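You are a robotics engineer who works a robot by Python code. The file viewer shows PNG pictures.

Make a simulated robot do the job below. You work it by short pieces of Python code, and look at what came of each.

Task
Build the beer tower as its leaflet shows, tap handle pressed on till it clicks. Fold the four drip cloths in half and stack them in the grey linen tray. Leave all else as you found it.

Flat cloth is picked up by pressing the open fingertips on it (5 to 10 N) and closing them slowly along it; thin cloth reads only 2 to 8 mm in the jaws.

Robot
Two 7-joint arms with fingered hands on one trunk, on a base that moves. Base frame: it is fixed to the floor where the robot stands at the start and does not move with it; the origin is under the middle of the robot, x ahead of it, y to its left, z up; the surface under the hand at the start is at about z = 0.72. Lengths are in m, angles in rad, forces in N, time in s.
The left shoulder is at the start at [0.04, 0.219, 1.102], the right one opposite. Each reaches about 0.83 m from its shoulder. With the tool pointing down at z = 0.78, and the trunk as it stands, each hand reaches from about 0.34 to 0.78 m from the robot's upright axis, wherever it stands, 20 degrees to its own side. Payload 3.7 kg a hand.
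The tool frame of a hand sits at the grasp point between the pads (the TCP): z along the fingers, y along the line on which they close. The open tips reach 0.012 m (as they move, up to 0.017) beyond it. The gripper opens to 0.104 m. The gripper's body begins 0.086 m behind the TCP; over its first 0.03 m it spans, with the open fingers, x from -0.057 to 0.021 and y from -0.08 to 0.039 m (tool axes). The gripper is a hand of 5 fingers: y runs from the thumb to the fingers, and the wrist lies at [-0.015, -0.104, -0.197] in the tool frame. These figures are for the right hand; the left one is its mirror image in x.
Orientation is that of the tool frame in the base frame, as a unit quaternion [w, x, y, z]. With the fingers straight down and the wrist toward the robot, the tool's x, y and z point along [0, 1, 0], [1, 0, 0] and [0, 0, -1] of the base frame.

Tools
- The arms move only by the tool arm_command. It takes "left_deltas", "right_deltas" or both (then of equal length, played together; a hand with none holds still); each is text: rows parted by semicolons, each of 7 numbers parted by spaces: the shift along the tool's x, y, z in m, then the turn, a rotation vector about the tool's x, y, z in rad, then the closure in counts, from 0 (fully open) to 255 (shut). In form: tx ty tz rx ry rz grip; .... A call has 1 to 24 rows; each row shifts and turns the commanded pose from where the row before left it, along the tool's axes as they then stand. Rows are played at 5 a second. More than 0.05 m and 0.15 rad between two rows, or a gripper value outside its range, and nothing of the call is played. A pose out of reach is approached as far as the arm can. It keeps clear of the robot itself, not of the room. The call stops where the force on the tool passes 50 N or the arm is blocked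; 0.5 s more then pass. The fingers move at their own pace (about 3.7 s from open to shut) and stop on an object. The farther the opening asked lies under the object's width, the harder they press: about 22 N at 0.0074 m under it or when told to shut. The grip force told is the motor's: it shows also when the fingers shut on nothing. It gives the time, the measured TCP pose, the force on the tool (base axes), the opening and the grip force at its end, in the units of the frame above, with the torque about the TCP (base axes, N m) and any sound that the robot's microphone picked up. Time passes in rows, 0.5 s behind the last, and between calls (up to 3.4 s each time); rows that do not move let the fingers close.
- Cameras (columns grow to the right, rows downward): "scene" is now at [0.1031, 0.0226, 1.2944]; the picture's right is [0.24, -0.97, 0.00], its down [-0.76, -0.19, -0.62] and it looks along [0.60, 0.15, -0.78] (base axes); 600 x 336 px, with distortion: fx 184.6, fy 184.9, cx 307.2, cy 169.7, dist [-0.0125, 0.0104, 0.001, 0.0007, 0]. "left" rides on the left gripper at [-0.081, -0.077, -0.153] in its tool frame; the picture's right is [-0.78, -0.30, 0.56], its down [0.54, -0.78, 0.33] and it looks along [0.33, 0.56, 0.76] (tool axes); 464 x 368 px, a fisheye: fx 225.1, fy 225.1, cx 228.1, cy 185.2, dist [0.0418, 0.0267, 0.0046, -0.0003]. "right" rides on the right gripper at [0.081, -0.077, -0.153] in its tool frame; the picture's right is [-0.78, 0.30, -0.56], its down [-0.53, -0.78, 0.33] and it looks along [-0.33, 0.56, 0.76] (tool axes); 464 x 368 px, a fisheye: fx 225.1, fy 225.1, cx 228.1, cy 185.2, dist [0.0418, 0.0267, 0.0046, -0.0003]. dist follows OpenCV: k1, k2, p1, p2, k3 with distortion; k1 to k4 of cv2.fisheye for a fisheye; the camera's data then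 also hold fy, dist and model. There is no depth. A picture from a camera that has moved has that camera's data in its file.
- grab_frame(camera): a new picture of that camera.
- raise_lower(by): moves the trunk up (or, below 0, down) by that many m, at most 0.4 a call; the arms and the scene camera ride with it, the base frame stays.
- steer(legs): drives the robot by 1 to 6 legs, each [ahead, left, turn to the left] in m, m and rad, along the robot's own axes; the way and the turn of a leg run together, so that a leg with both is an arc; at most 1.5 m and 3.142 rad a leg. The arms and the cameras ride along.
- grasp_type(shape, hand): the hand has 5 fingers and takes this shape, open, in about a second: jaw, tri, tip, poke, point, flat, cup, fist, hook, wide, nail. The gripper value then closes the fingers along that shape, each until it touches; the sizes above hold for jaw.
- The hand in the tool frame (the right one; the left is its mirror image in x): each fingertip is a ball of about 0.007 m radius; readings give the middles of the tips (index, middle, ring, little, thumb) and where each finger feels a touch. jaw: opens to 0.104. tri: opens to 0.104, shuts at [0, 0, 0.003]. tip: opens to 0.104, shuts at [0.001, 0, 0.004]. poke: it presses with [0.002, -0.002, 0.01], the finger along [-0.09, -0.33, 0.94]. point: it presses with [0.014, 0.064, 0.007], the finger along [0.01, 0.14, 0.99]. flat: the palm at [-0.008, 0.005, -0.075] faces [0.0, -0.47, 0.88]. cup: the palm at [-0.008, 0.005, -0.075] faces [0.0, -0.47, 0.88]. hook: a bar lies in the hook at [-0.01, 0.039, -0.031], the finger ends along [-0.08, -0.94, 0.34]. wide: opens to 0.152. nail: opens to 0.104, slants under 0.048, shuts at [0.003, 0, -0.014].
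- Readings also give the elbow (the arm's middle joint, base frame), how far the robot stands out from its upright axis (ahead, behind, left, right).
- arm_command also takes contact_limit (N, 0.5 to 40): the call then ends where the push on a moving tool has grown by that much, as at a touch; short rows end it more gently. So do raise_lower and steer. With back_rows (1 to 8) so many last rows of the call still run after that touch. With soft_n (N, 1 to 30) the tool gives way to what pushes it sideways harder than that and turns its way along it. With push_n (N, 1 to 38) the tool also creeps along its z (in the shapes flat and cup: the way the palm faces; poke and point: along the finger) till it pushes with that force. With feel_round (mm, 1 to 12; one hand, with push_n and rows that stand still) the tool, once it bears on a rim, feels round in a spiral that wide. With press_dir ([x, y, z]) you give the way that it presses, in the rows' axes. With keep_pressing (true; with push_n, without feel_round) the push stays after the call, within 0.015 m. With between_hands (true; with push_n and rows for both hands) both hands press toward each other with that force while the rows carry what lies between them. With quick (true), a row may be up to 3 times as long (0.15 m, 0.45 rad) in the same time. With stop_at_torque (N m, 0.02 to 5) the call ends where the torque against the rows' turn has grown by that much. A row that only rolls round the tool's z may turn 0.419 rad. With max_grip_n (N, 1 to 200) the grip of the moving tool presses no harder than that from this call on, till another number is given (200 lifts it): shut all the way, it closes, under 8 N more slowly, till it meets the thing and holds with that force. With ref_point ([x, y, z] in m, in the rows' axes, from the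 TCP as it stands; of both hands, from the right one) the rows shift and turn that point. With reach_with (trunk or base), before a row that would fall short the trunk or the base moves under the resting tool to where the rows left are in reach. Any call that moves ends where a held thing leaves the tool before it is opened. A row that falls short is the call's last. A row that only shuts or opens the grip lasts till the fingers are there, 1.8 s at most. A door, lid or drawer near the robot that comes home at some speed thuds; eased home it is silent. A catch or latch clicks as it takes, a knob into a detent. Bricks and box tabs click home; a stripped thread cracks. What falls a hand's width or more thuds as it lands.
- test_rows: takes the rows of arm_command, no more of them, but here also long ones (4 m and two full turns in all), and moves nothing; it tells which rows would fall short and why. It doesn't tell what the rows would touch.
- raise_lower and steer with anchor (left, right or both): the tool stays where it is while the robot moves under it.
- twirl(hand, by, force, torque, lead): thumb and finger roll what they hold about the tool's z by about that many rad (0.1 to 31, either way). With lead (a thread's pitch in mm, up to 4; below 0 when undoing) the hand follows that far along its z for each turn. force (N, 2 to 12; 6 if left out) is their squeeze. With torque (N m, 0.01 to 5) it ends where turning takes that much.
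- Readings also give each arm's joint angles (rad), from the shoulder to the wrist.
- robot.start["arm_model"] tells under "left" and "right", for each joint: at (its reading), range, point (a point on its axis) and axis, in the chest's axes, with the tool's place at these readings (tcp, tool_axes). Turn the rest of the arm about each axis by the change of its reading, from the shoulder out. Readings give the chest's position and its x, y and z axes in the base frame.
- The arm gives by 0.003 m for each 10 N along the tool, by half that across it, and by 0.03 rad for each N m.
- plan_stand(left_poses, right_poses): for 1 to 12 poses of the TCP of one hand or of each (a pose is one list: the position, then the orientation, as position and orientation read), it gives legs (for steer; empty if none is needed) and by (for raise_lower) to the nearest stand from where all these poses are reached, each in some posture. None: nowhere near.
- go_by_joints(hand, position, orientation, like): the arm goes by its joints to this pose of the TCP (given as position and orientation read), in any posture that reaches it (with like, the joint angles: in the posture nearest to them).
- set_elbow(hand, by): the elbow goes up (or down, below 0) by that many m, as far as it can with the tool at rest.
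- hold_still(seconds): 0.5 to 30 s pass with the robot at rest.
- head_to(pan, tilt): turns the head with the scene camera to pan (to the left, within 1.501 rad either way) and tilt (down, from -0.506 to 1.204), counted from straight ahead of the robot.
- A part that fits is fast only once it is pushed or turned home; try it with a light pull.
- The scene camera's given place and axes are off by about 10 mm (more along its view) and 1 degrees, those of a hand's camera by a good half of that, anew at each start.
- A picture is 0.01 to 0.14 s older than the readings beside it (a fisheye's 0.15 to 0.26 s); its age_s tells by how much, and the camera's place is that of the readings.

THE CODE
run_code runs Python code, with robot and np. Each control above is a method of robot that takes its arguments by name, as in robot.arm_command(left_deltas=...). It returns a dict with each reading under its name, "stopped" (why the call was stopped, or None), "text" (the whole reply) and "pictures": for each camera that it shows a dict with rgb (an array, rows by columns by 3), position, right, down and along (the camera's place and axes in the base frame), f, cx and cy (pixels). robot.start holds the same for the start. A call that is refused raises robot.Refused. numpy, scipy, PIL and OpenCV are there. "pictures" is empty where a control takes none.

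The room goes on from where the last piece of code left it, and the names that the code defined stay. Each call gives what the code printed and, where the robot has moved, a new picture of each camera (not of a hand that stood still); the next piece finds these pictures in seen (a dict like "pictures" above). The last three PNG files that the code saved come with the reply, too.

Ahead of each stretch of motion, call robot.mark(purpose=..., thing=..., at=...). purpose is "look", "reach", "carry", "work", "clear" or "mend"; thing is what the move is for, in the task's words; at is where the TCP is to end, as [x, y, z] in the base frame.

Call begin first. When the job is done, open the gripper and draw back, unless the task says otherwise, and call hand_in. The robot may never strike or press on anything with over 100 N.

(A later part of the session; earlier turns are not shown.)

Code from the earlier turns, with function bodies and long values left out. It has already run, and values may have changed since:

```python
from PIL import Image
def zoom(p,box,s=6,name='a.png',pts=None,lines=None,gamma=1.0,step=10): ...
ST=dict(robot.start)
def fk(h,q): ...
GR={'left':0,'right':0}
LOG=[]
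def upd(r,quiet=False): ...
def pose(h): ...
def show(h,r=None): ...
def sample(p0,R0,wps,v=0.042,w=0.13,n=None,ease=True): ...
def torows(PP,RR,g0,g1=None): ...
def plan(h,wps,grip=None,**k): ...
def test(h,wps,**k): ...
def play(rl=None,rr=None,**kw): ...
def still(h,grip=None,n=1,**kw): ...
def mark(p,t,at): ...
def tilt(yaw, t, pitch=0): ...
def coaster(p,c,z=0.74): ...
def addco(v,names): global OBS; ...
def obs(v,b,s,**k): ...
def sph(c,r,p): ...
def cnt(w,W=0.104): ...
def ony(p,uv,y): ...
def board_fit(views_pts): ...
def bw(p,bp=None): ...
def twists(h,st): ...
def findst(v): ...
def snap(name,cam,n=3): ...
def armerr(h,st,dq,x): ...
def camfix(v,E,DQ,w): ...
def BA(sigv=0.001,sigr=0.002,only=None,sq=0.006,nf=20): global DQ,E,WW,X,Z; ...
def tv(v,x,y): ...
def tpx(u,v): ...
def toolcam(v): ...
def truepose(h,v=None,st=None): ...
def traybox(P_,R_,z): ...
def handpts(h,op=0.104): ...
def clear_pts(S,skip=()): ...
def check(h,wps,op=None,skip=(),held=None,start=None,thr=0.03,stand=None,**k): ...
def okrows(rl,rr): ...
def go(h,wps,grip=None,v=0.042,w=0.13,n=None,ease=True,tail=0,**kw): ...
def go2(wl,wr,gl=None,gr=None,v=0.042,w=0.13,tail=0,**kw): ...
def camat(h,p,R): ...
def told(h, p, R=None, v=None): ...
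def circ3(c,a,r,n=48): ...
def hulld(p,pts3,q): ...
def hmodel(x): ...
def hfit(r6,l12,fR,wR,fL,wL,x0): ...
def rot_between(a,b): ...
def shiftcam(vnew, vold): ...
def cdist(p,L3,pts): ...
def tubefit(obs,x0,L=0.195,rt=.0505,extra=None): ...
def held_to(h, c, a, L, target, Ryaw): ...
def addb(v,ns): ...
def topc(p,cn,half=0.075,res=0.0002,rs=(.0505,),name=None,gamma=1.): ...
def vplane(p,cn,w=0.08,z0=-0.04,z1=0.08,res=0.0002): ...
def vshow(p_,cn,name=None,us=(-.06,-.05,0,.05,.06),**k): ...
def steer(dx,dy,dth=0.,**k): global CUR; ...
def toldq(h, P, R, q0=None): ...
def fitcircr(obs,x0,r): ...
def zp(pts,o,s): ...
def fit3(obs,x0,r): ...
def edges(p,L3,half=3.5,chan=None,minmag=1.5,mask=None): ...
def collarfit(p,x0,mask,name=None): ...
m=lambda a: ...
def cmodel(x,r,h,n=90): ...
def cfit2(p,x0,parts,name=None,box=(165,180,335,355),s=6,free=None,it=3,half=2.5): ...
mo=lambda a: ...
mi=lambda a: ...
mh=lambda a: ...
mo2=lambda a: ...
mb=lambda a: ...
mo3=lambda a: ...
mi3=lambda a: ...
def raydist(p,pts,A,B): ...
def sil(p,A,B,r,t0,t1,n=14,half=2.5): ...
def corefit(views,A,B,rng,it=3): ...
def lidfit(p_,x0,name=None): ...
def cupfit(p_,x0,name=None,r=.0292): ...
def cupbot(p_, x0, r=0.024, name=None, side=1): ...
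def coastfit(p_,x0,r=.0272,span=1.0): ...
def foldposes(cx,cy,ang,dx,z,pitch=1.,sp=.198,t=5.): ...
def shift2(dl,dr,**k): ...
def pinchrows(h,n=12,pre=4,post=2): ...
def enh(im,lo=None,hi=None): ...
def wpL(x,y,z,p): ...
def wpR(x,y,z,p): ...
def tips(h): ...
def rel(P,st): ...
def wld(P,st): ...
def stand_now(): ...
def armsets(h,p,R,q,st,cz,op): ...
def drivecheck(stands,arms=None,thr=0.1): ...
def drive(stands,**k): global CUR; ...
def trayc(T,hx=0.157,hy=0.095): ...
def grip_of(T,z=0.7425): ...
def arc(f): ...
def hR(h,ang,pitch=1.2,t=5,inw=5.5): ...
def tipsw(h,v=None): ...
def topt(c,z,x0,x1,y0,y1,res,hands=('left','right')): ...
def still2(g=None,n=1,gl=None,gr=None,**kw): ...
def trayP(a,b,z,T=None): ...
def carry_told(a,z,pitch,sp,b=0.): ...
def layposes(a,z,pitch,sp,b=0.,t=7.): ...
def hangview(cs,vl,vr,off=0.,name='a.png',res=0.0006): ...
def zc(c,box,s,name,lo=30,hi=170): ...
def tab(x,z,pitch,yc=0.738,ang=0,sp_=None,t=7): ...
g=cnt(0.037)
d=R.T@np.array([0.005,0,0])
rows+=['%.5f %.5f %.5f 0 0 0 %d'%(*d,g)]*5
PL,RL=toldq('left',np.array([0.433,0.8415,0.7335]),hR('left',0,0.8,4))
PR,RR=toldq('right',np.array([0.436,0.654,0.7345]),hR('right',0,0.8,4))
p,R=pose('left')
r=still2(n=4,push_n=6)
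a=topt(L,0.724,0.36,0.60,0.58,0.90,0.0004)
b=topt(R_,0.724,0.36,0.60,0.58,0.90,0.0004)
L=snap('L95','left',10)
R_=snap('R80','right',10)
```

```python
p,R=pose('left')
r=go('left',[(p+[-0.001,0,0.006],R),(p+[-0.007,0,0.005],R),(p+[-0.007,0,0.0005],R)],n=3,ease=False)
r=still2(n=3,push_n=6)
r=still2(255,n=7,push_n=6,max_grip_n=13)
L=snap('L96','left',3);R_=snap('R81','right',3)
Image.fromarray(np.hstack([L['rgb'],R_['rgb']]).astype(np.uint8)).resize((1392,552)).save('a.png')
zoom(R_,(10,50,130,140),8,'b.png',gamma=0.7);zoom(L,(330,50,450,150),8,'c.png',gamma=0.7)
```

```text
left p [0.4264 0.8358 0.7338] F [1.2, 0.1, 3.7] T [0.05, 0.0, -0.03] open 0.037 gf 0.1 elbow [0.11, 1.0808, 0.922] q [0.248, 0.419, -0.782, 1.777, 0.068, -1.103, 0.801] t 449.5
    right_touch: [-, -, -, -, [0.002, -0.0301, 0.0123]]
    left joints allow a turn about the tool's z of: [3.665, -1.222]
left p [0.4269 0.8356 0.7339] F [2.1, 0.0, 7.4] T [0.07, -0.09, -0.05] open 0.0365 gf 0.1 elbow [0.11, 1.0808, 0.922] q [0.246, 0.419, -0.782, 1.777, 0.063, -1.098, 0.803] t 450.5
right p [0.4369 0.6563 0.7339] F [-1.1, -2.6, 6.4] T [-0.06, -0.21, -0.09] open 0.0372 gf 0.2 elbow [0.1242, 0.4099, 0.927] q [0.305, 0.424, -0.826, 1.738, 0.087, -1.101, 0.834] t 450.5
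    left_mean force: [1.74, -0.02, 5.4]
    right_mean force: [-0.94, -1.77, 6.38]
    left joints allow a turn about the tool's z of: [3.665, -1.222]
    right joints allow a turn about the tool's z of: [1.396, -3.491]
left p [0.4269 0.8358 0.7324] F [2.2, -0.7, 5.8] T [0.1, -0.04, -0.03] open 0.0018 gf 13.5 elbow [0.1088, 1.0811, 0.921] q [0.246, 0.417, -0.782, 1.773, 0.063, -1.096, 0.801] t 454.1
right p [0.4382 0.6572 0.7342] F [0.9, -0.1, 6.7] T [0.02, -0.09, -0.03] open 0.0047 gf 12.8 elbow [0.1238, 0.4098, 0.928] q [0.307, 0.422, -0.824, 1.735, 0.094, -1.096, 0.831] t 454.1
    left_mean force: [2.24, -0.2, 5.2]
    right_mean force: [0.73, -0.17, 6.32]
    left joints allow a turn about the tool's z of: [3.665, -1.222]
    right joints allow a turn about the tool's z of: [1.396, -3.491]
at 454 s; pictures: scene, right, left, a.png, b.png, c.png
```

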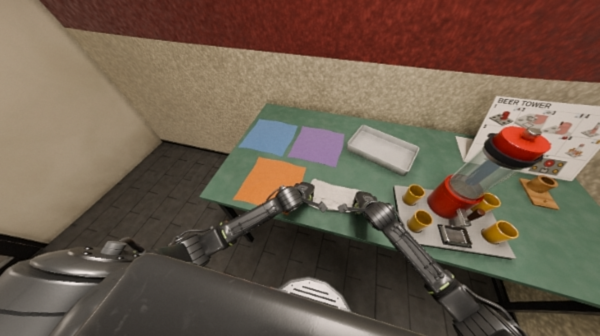

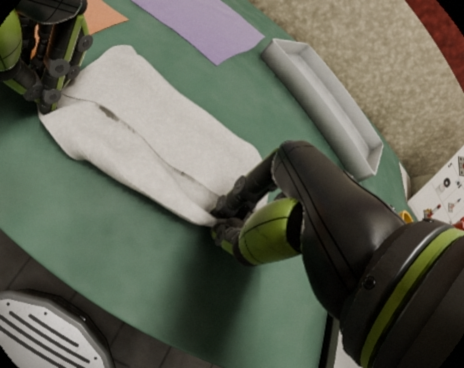

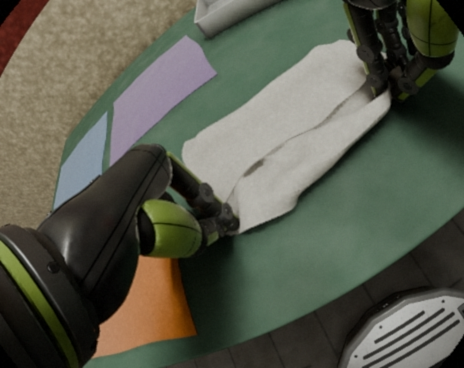

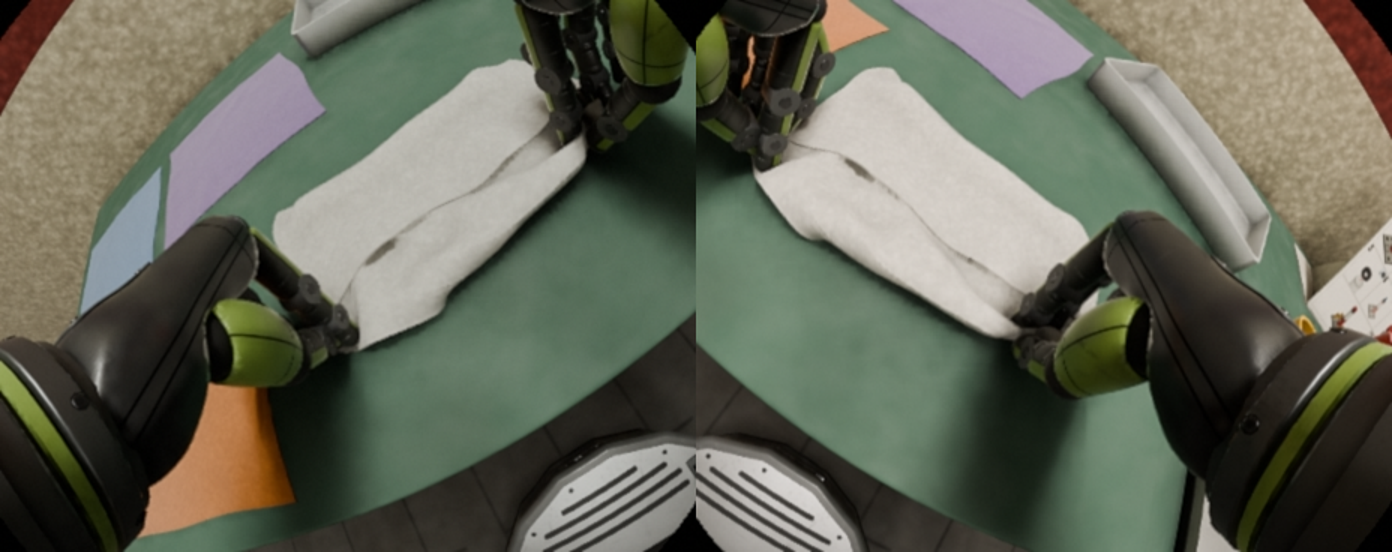

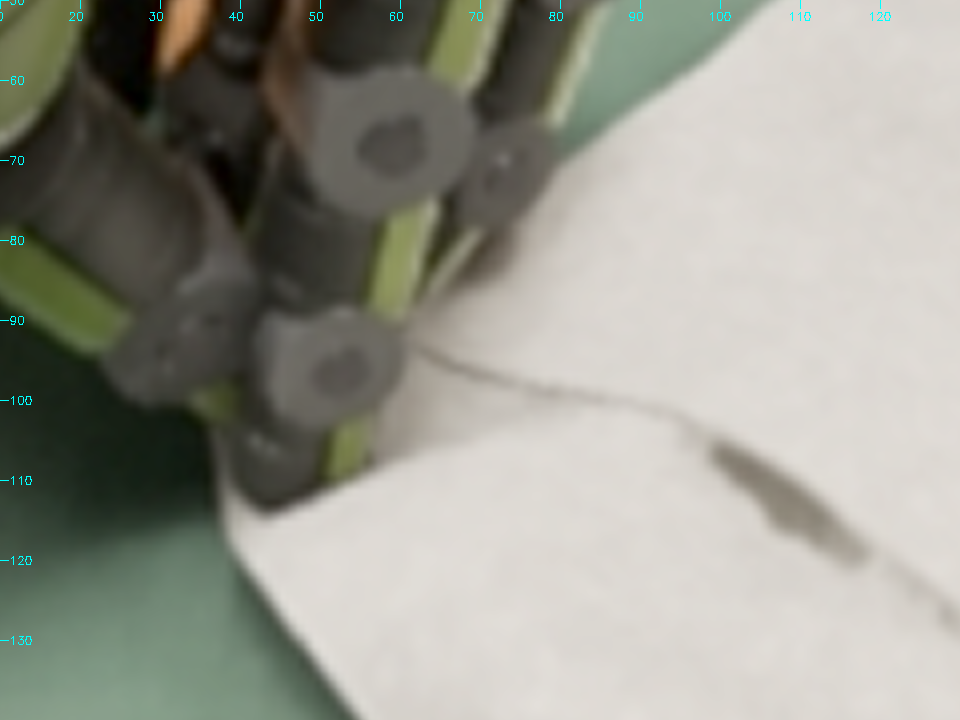

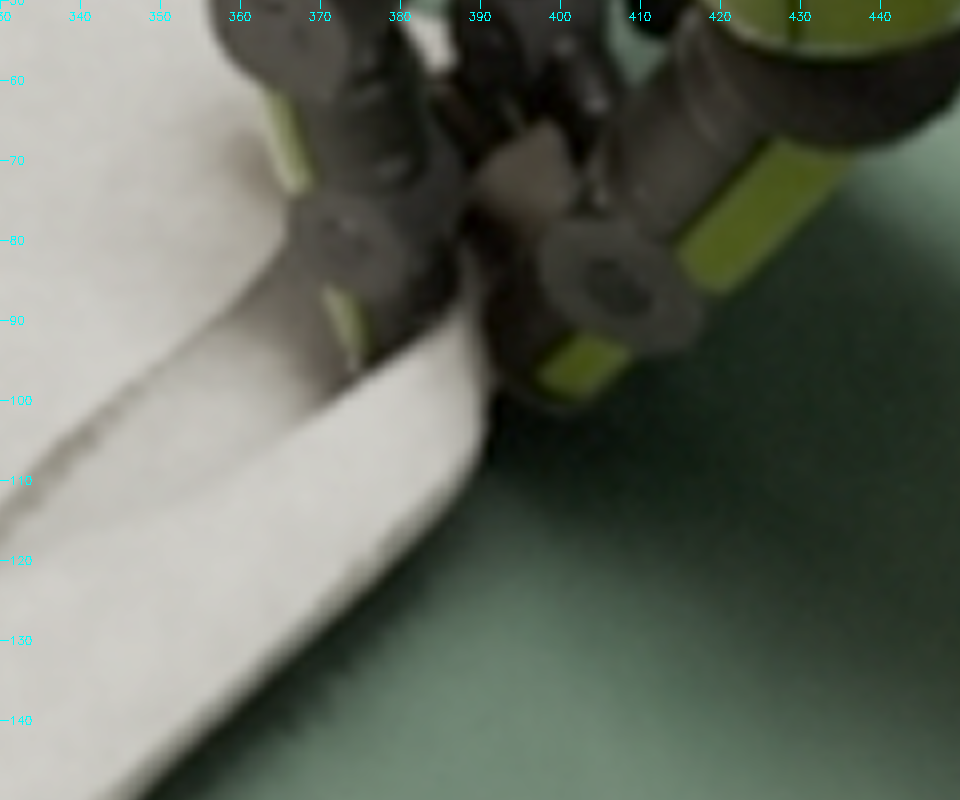

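```python
pl,Rl=pose('left');pr,Rr=pose('right')
mark('carry','white drip cloth',(pl+pr)/2+[0.0,0,0.045])
r=go2([(pl+[0.0,0,0.012],None),(pl+[0.008,0.003,0.045],None)],[(pr+[0.0,0,0.012],None),(pr+[0.0,-0.003,0.045],None)],v=0.012,tail=1)
L=snap('L97','left',3);R_=snap('R82','right',3)
Image.fromarray(np.hstack([L['rgb'],R_['rgb']]).astype(np.uint8)).resize((1392,552)).save('a.png')
zoom(R_,(0,50,140,160),7,'b.png',gamma=0.7)
```

```text
STOPPED: stopped in row 4 (left hand): the held thing left the tool; the commanded pose is now the measured one
left p [0.4273 0.8369 0.755 ] F [0.1, -0.2, 0.6] T [0.06, 0.07, 0.0] open 0.0008 gf 12.9 elbow [0.1151, 1.0838, 0.924] q [0.265, 0.428, -0.766, 1.838, 0.099, -1.175, 0.787] t 455.1
right p [0.4368 0.656  0.7566] F [-0.3, -0.1, -0.1] T [0.02, -0.04, -0.02] open 0.0045 gf 13.0 elbow [0.128, 0.406, 0.931] q [0.325, 0.436, -0.81, 1.805, 0.126, -1.176, 0.819] t 455.1
    left joints allow a turn about the tool's z of: [3.665, -1.396]
    right joints allow a turn about the tool's z of: [1.396, -3.665]
    stopped in row 4 (left hand): the held thing left the tool; the commanded pose is now the measured one
at 455 s; pictures: scene, right, left, a.png, b.png
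```

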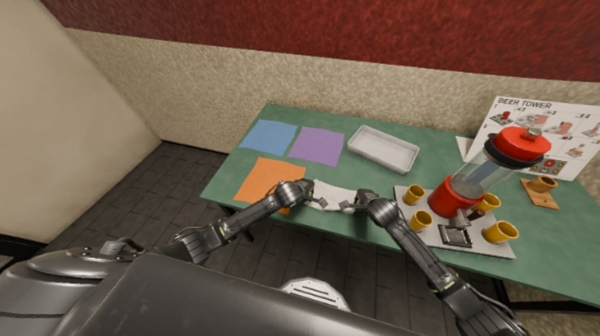

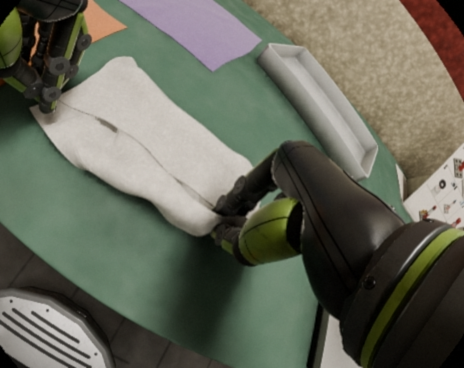

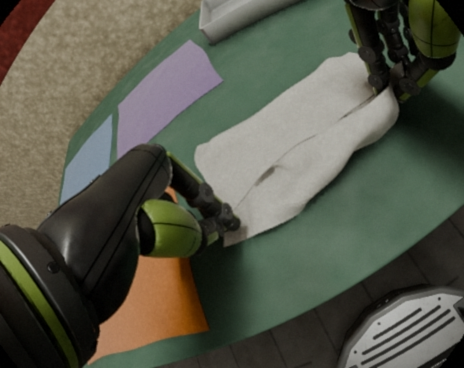

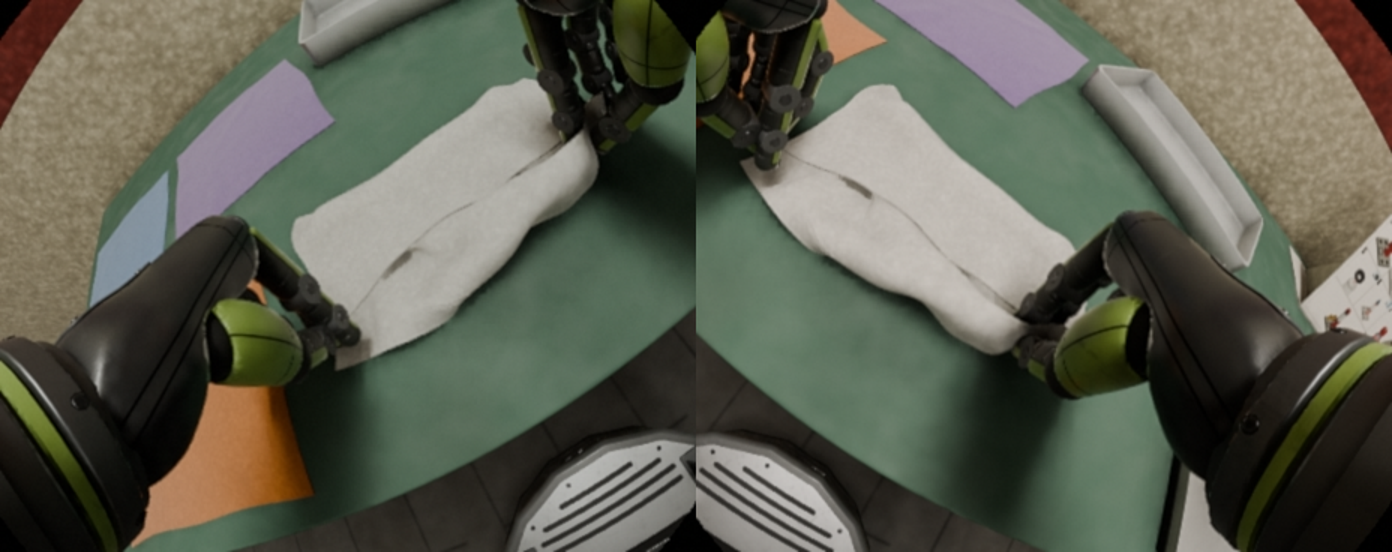

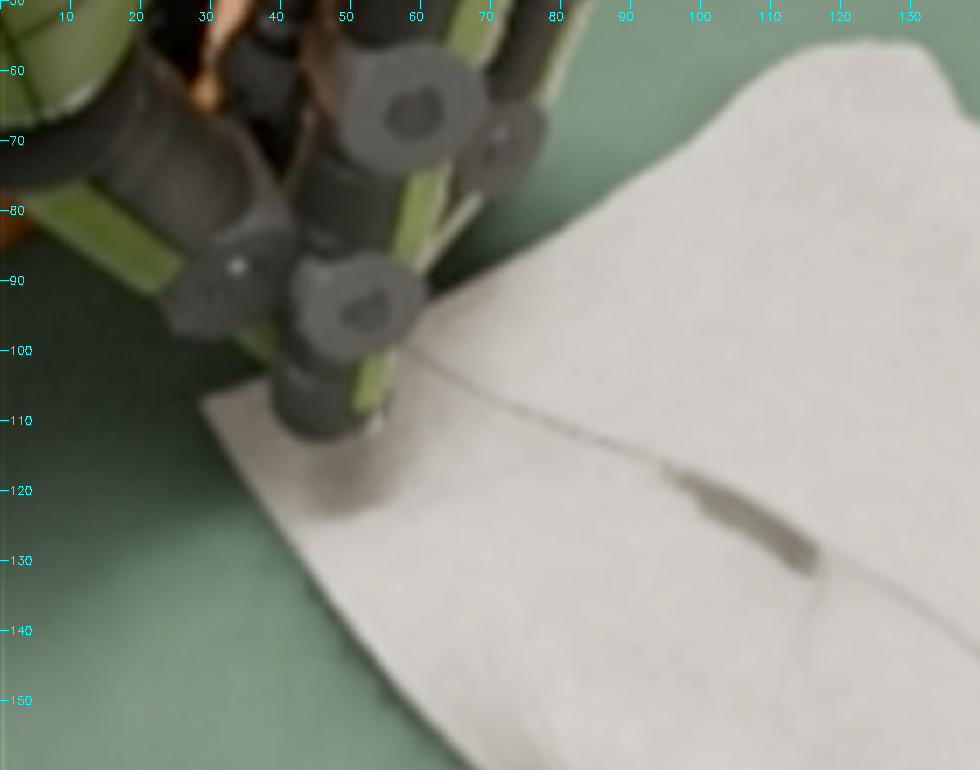

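```python
a=topt(L,0.724,0.36,0.60,0.58,0.90,0.0004,());b=topt(R_,0.724,0.36,0.60,0.58,0.90,0.0004,())
Image.fromarray(np.hstack([a,b])).save('a.png')
import re
for r_ in LOG[::-1]:
    if 'left_fingertips' in r_ and abs(r_['left_opening']-0.037)<0.003: print(r_['left_opening'],r_['left_fingertips']);break
seen_=set()
for r_ in LOG[-400:]:
    if 'left_fingertips' in r_:
        k=round(r_['left_opening'],2)
        if k not in seen_ and abs(r_['left_force'][2])<1.5 and r_['left_gripper_force']<1 and r_['time_s']>330: seen_.add(k);print(r_['left_opening'],r_['left_fingertips'])
print(ST['left_fingertips'],ST['right_fingertips'])
```

```text
0.0365 [[-0.006, 0.0257, 0.0043], [0.0107, 0.0252, 0.0043], [0.0275, 0.0269, -0.0003], [0.0427, 0.0284, -0.0121], [-0.0008, -0.0274, 0.0036]]
0.0983 [[-0.0064, 0.0582, 0.0026], [0.0117, 0.059, 0.0043], [0.0271, 0.0592, -0.0003], [0.0431, 0.0564, -0.0195], [0.0008, -0.0599, 0.0021]]
0.039 [[-0.0062, 0.0268, 0.0041], [0.0114, 0.0267, 0.004], [0.0276, 0.0282, 0.0004], [0.0432, 0.0286, -0.0128], [0.0015, -0.0286, 0.0031]]
0.081 [[-0.0053, 0.0457, 0.0046], [0.0108, 0.0454, 0.0041], [0.0277, 0.0433, 0.0003], [0.0432, 0.0449, -0.0127], [-0.0004, -0.0447, 0.0042]]
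0.05 [[-0.0063, 0.0316, 0.0045], [0.0114, 0.0319, 0.0038], [0.0264, 0.0335, 0.0], [0.0433, 0.0351, -0.0122], [0.0001, -0.0333, 0.0032]]
0.0585 [[-0.0059, 0.0361, 0.0041], [0.0107, 0.0367, 0.0043], [0.0286, 0.0373, -0.0001], [0.043, 0.0392, -0.0129], [-0.0002, -0.0381, 0.0029]]
[[-0.0084, -0.0008, 0.0025], [0.0109, 0.0196, 0.0023], [0.0279, 0.0056, 0.0002], [0.0439, 0.0089, -0.0114], [0.0032, 0.004, 0.0002]] [[0.0064, 0.0055, 0.0043], [-0.011, 0.0141, 0.0032], [-0.029, 0.0044, 0.001], [-0.0426, 0.0065, -0.012], [0.0004, -0.0067, 0.0023]]
at 455 s; pictures: a.png
```

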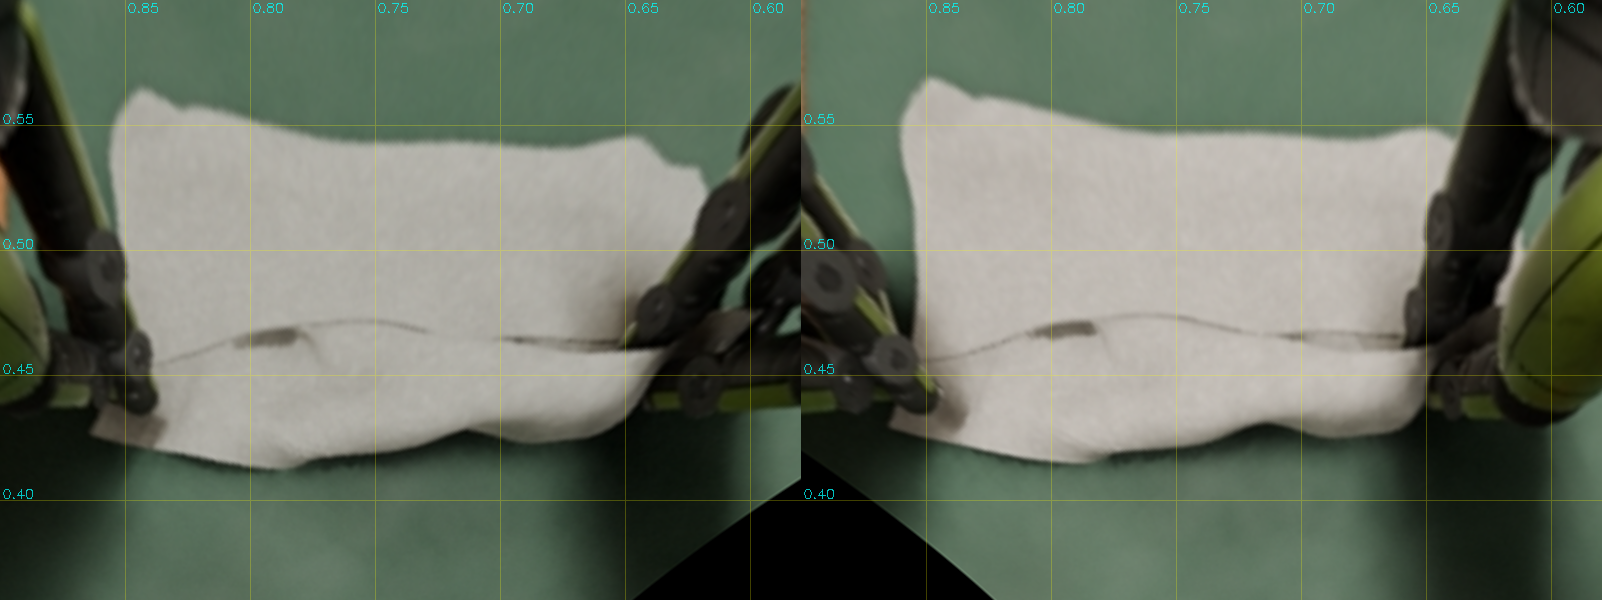

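```python
g=cnt(0.042)
pr,Rr=pose('right');pl,Rl=pose('left')
RR2=hR('right',0,0.8,16)
PLa,RLa=toldq('left',np.array([0.453,0.830,0.7385]),hR('left',0,-7,0,3))
print(np.linalg.norm(camat('left',PLa,RLa)['position']-camat('right',pr,RR2)['position']))
mark('mend','white drip cloth',PLa+[0.04,0,0])
r=go2([(pl+[0.005,0,0.002],Rl),(PLa+[0,0,0.012],RLa)],[(pr+[-0.002,-0.002,-0.005],RR2)],gl=g,gr=255,v=0.012,w=0.06,tail=1)
r=go('left',[(PLa+[0,0,-0.002],RLa)],v=0.012)
p,R=pose('left');d=R.T@np.array([0.007,0,0])
r=play(rl=['0 0 0 0 0 0 %d'%g]*3+['%.5f %.5f %.5f 0 0 0 %d'%(*d,g)]*6,push_n=2.5);show('left',r)
L=snap('L98','left',3);R_=snap('R83','right',3)
a=topt(L,0.724,0.36,0.60,0.58,0.90,0.0004,('left',));b=topt(R_,0.724,0.36,0.60,0.58,0.90,0.0004,('left',))
Image.fromarray(np.hstack([a,b])).save('a.png')
```

```text
0.0783799415392673
left p [0.4531 0.8238 0.7526] F [0.0, -0.2, 0.7] T [0.05, 0.04, 0.0] open 0.0415 gf 0.2 elbow [0.159, 1.046, 0.9291] q [0.412, 0.302, -0.787, 1.663, 0.148, -1.337, 0.742] t 456.5
right p [0.4354 0.6536 0.7517] F [-0.6, 0.0, 0.3] T [0.0, -0.08, -0.05] open 0.0045 gf 12.8 elbow [0.111, 0.3851, 0.9351] q [0.267, 0.508, -0.735, 1.787, 0.316, -0.963, 0.806] t 456.5
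    left joints allow a turn about the tool's z of: [2.443, -1.396]
    right joints allow a turn about the tool's z of: [1.745, -0.698]
left p [0.4518 0.825  0.7378] F [0.1, 0.0, 0.9] T [0.03, 0.06, -0.02] open 0.0415 gf 0.1 elbow [0.1552, 1.045, 0.9269] q [0.396, 0.3, -0.792, 1.628, 0.136, -1.293, 0.745] t 457.2
    left joints allow a turn about the tool's z of: [2.269, -1.396]
left p [0.493  0.825  0.7368] F [-1.3, -0.1, 3.9] T [0.01, 0.0, -0.03] open 0.0418 gf 0.1 elbow [0.1819, 1.0301, 0.9368] q [0.487, 0.25, -0.775, 1.461, 0.176, -1.229, 0.689] t 459.5
    left joints allow a turn about the tool's z of: [1.745, -1.396]
at 460 s; pictures: scene, right, left, a.png
```

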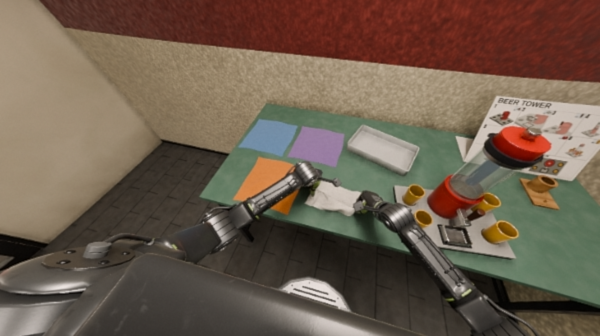

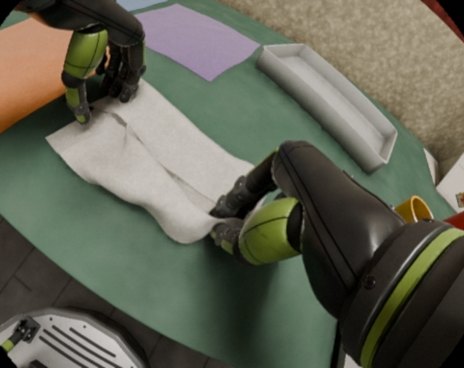

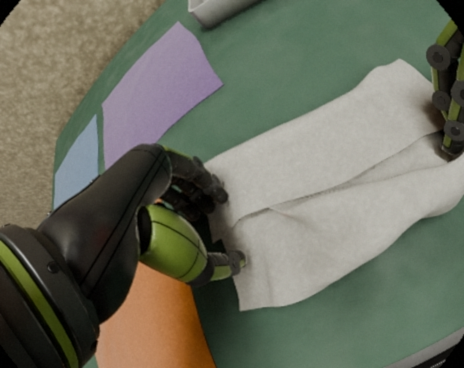

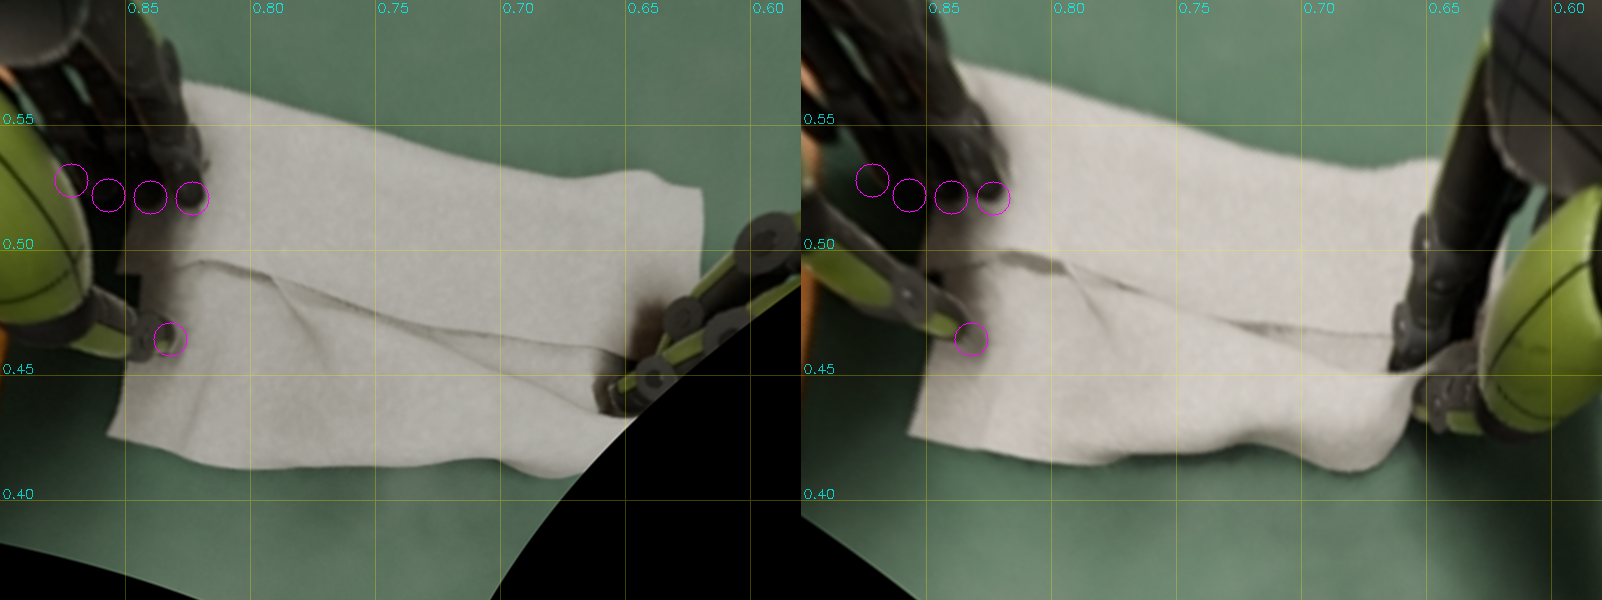

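```python
PL,RL=toldq('left',np.array([0.452,0.827,0.7335]),hR('left',0,2.0,0,3))
p,R=pose('left')
mark('reach','white drip cloth',PL)
r=go('left',[(p+[-0.002,0,0.012],R),(PL+[0.004,0,0.014],RL),(PL,RL)],v=0.014)
r=still('left',n=4,push_n=5.5)
L=snap('L99','left',3);R_=snap('R84','right',3)
a=topt(L,0.724,0.36,0.60,0.58,0.90,0.0004,('left',));b=topt(R_,0.724,0.36,0.60,0.58,0.90,0.0004,('left',))
Image.fromarray(np.hstack([a,b])).save('a.png')
```

```text
left p [0.4516 0.8212 0.7344] F [0.2, 0.1, 2.4] T [0.03, 0.15, -0.03] open 0.042 gf 0.1 elbow [0.1291, 1.0509, 0.9169] q [0.305, 0.319, -0.801, 1.686, -0.037, -1.159, 0.82] t 461.3
    left joints allow a turn about the tool's z of: [3.491, -1.047]
left p [0.4518 0.8203 0.7339] F [-0.6, 0.8, 6.7] T [0.0, 0.27, -0.05] open 0.0428 gf 0.1 elbow [0.1299, 1.0501, 0.917] q [0.309, 0.316, -0.801, 1.679, -0.033, -1.157, 0.819] t 462.6
    left_mean force: [-0.38, 0.45, 4.16]
    right_mean force: [-0.51, -0.17, 0.25]
    left joints allow a turn about the tool's z of: [3.491, -1.047]
at 463 s; pictures: scene, left, a.png
```

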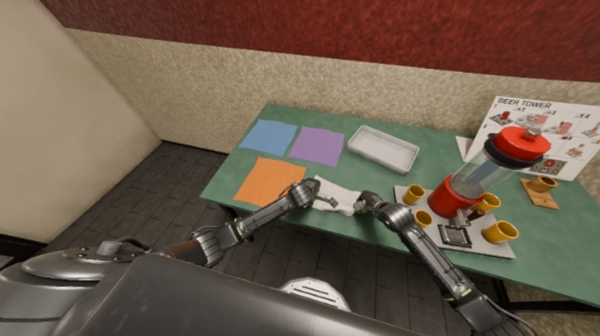

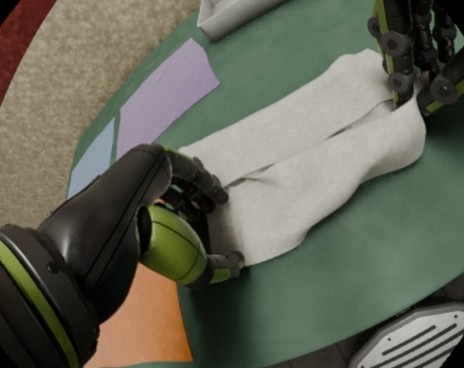

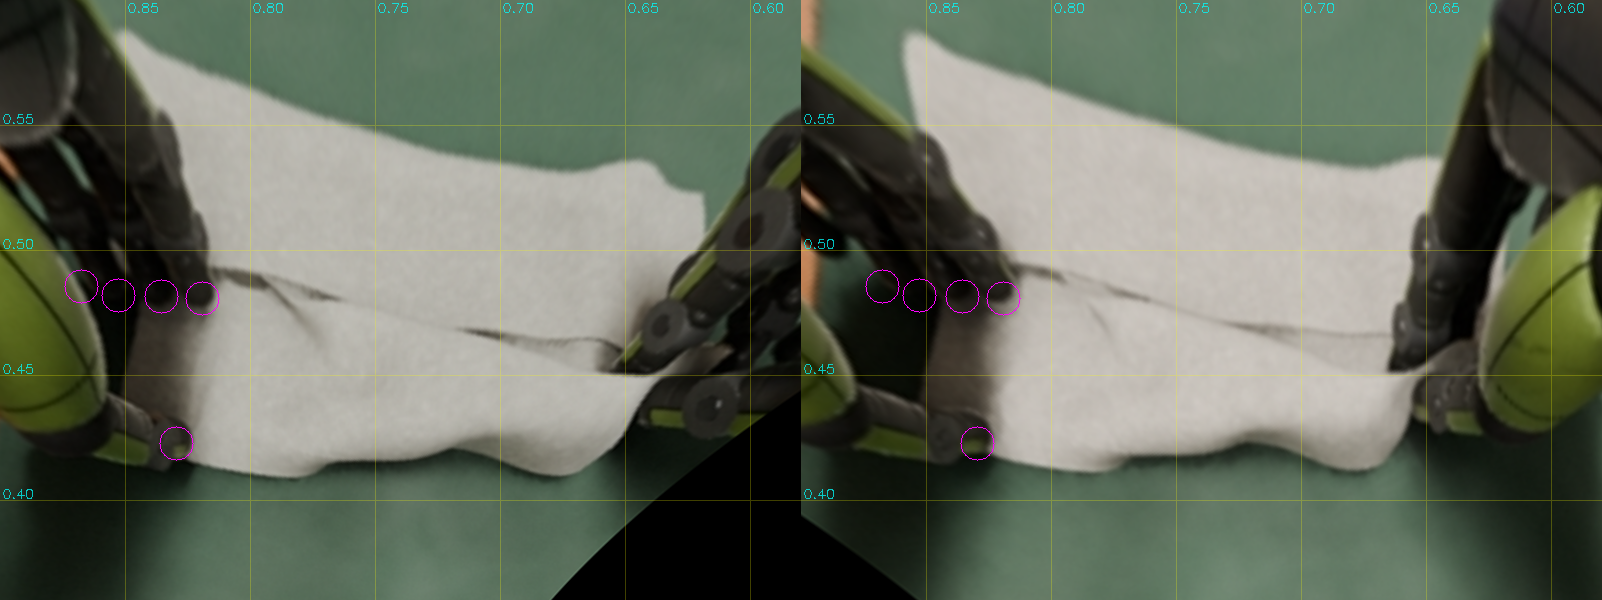

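```python
def pitchrow(h,deg): return '0 0 0 %.5f 0 0 %d'%(-np.radians(deg),GR[h])
r=play(rl=[pitchrow('left',-1.6)]+['0 0 0 0 0 0 %d'%GR['left']]*2,push_n=6);show('left',r)
```

```text
left p [0.4519 0.8208 0.7334] F [-0.8, 1.4, 4.5] T [0.05, 0.21, -0.06] open 0.0415 gf 0.1 elbow [0.1329, 1.0492, 0.918] q [0.321, 0.311, -0.799, 1.669, -0.009, -1.176, 0.805] t 463.4
    left_mean force: [-0.99, 1.14, 4.67]
    right_mean force: [-0.62, -0.1, 0.24]
    left joints allow a turn about the tool's z of: [2.793, -1.047]
at 463 s; pictures: scene
```

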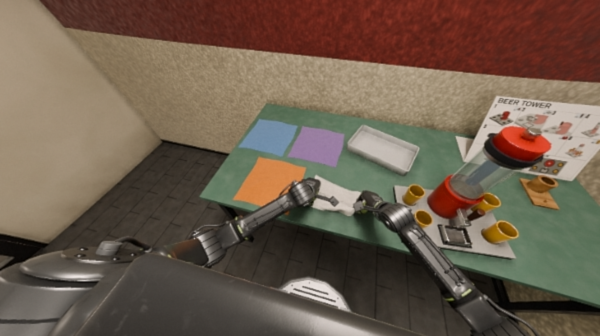

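```python
r=play(rl=[pitchrow('left',-2.5)]+['0 0 0 0 0 0 %d'%GR['left']]*3,push_n=6.5);show('left',r)
print(np.degrees(np.arcsin(pose('left')[1][2,1])))
```

```text
left p [0.4527 0.8208 0.734 ] F [-0.1, 1.3, 6.3] T [0.0, -0.08, 0.01] open 0.04 gf 0.0 elbow [0.1388, 1.0461, 0.9201] q [0.34, 0.302, -0.792, 1.653, 0.031, -1.206, 0.782] t 464.9
    left_mean force: [0.19, 1.34, 6.31]
    right_mean force: [-0.64, -0.09, 0.24]
    left joints allow a turn about the tool's z of: [2.618, -1.047]
-1.0350891155720172
at 465 s; pictures: scene
```

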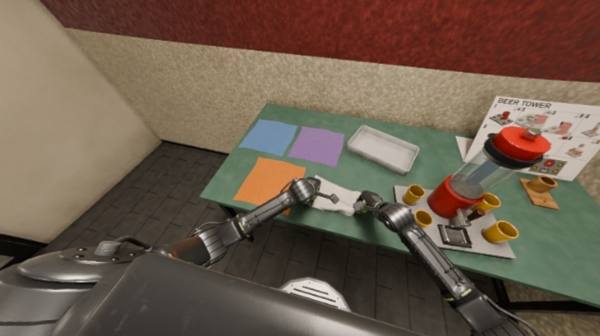

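```python
r=play(rl=[pitchrow('left',1.1)]+['0 0 0 0 0 0 %d'%GR['left']]*2,push_n=6.5);show('left',r)
r=still('left',255,n=7,push_n=6,max_grip_n=14)
L=snap('L100','left',3);R_=snap('R85','right',3);print(ST['left_fingertips'])
Image.fromarray(np.hstack([L['rgb'],R_['rgb']]).astype(np.uint8)).resize((1392,552)).save('a.png')
zoom(R_,(20,40,160,170),6,'b.png',gamma=0.7)
```

```text
left p [0.4524 0.8202 0.7328] F [-0.4, -0.2, 5.2] T [0.02, -0.01, -0.01] open 0.0437 gf 0.1 elbow [0.137, 1.046, 0.919] q [0.332, 0.304, -0.794, 1.656, 0.014, -1.192, 0.792] t 466.0
    left_mean force: [-0.31, 0.48, 5.69]
    right_mean force: [-0.72, -0.1, 0.14]
    left joints allow a turn about the tool's z of: [2.618, -1.047]
STOPPED: stopped in row 3 (left hand): the held thing left the tool; the commanded pose is now the measured one
left p [0.4533 0.8205 0.7331] F [1.6, 0.7, 4.0] T [0.06, 0.01, -0.01] open 0.019 gf 0.0 elbow [0.137, 1.046, 0.919] q [0.332, 0.304, -0.794, 1.656, 0.009, -1.19, 0.794] t 467.3
    left_mean force: [2.23, -0.14, 3.5]
    right_mean force: [-0.76, -0.1, 0.25]
    left joints allow a turn about the tool's z of: [2.618, -1.047]
    stopped in row 3 (left hand): the held thing left the tool; the commanded pose is now the measured one
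[[-0.0064, 0.0149, 0.0032], [0.011, 0.0205, 0.0045], [0.0278, 0.0142, 0.0009], [0.0424, 0.016, -0.0113], [0.0003, -0.0157, 0.0035]]
at 467 s; pictures: scene, left, a.png, b.png
```

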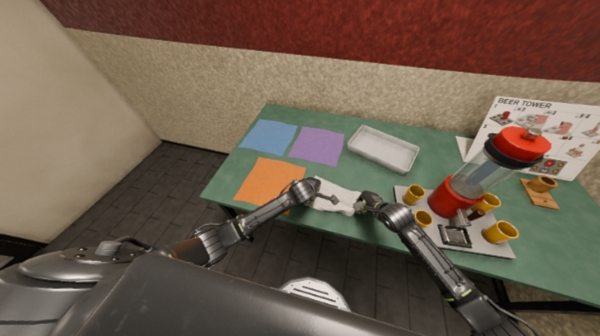

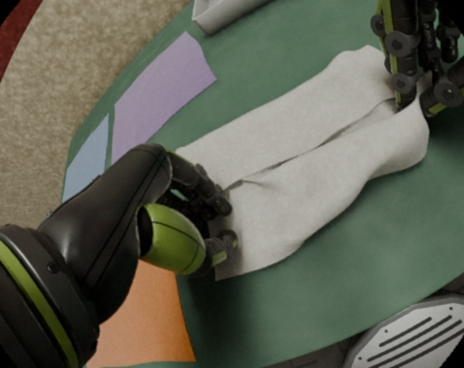

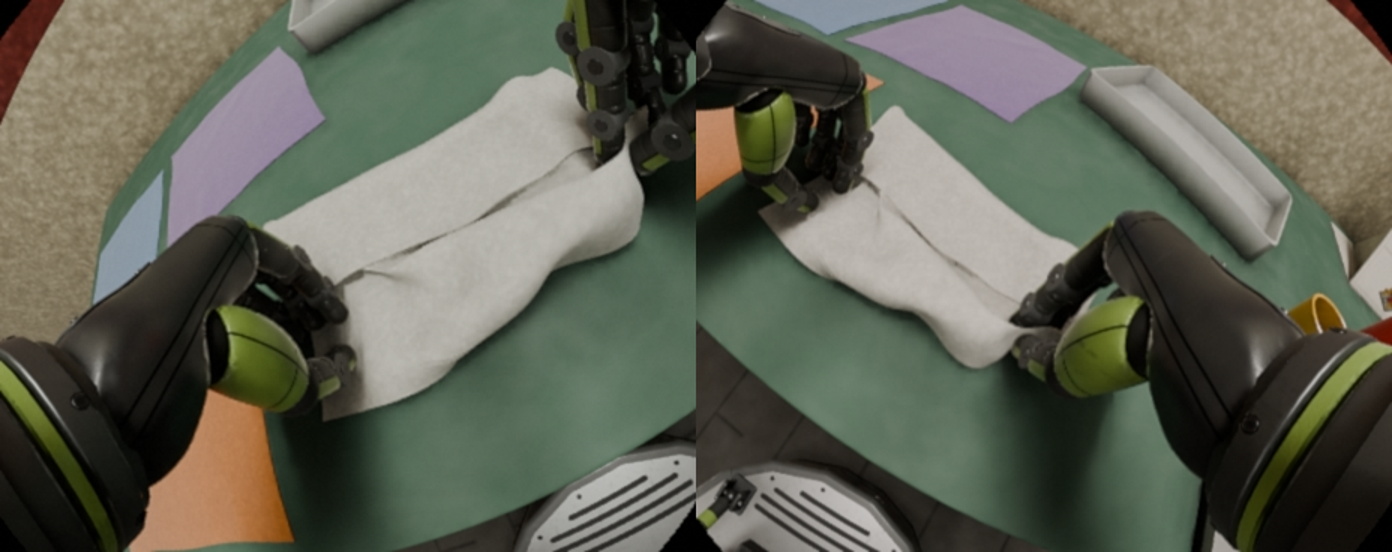

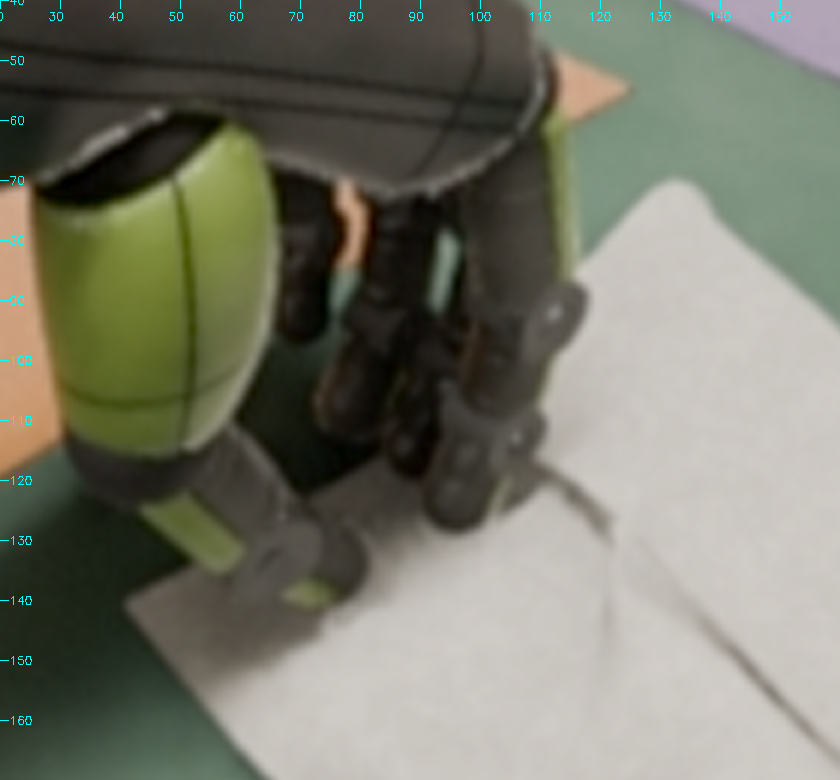

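```python
GR['left']=cnt(0.019)
pl,Rl=pose('left');pr,Rr=pose('right')
mark('mend','white drip cloth',pl+[-0.105,0,0])
wl=[(pl+[-0.003,0,-0.0007],Rl),(pl+[-0.055,0.004,-0.0007],Rl)]
wr=[(pr+[-0.003,0,-0.001],Rr),(pr+[-0.058,-0.008,-0.006],Rr)]
r=go2(wl,wr,v=0.012,tail=1)
L=snap('L101','left',3);R_=snap('R86','right',3)
a=topt(L,0.724,0.28,0.56,0.58,0.90,0.0004,('left',));b=topt(R_,0.724,0.28,0.56,0.58,0.90,0.0004,('left',))
Image.fromarray(np.hstack([a,b])).save('a.png')
```

```text
left p [0.3993 0.8236 0.7335] F [2.7, -0.6, 5.3] T [0.04, 0.05, -0.03] open 0.0175 gf 0.0 elbow [0.096, 1.064, 0.9112] q [0.197, 0.36, -0.806, 1.836, -0.066, -1.237, 0.843] t 469.4
right p [0.3769 0.6455 0.7458] F [-0.3, 0.3, 0.1] T [-0.01, -0.05, -0.05] open 0.0045 gf 12.8 elbow [0.064, 0.3651, 0.9339] q [0.098, 0.576, -0.716, 1.951, 0.216, -0.96, 0.871] t 469.4
    left joints allow a turn about the tool's z of: [4.014, -1.222]
    right joints allow a turn about the tool's z of: [1.571, -0.698]
at 470 s; pictures: scene, right, left, a.png
```

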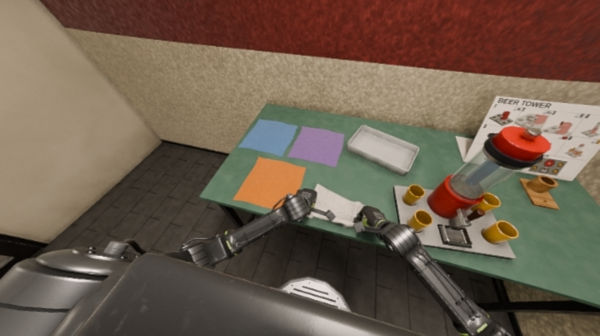

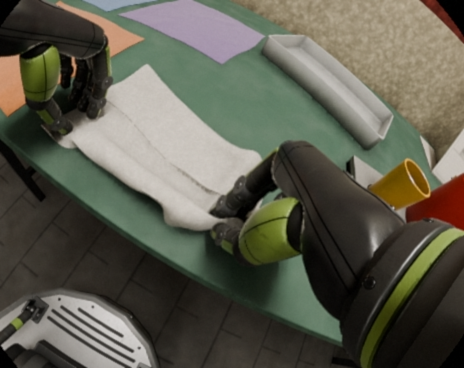

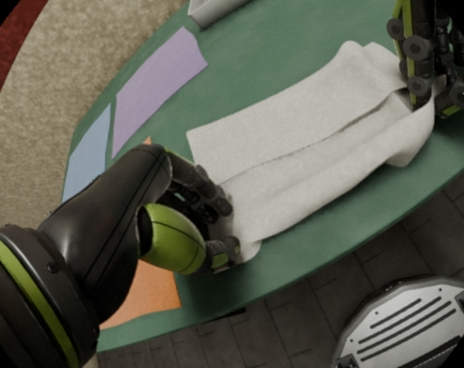

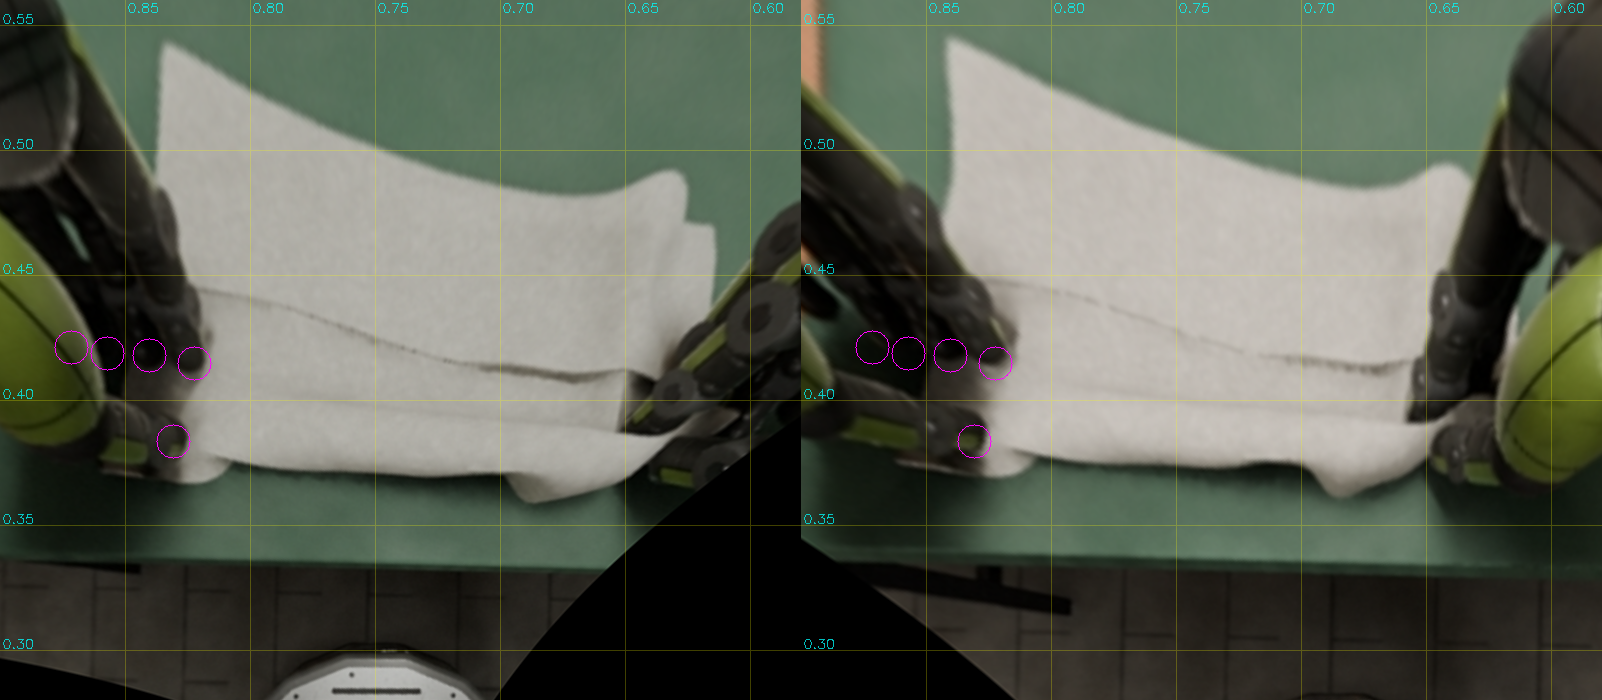

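```python
pl,Rl=pose('left');pr,Rr=pose('right')
wl=[(pl+[-0.003,0,-0.0007],Rl),(pl+[-0.064,0.002,-0.0007],Rl)]
wr=[(pr+[-0.003,0,0],Rr),(pr+[-0.062,-0.003,-0.004],Rr)]
r=go2(wl,wr,v=0.012,tail=1)
L=snap('L102','left',3);R_=snap('R87','right',3)
a=topt(L,0.724,0.26,0.52,0.58,0.90,0.0004,('left',));b=topt(R_,0.724,0.26,0.52,0.58,0.90,0.0004,('left',))
Image.fromarray(np.hstack([a,b])).save('a.png')
Image.fromarray(np.hstack([L['rgb'],R_['rgb']]).astype(np.uint8)).resize((1392,552)).save('b.png')
```

```text
left p [0.3351 0.8256 0.7337] F [1.8, -1.1, 5.0] T [0.05, 0.02, -0.06] open 0.02 gf 0.2 elbow [0.05, 1.082, 0.9099] q [0.045, 0.422, -0.848, 2.007, -0.183, -1.272, 0.915] t 471.6
right p [0.3148 0.6428 0.7414] F [-0.4, 0.8, 0.3] T [-0.02, -0.06, -0.07] open 0.0045 gf 13.1 elbow [0.0121, 0.3521, 0.9399] q [-0.093, 0.625, -0.7, 2.094, 0.079, -0.944, 0.935] t 471.6
    left joints allow a turn about the tool's z of: [4.538, -1.222]
    right joints allow a turn about the tool's z of: [1.571, -0.873]
at 472 s; pictures: scene, right, left, a.png, b.png
```

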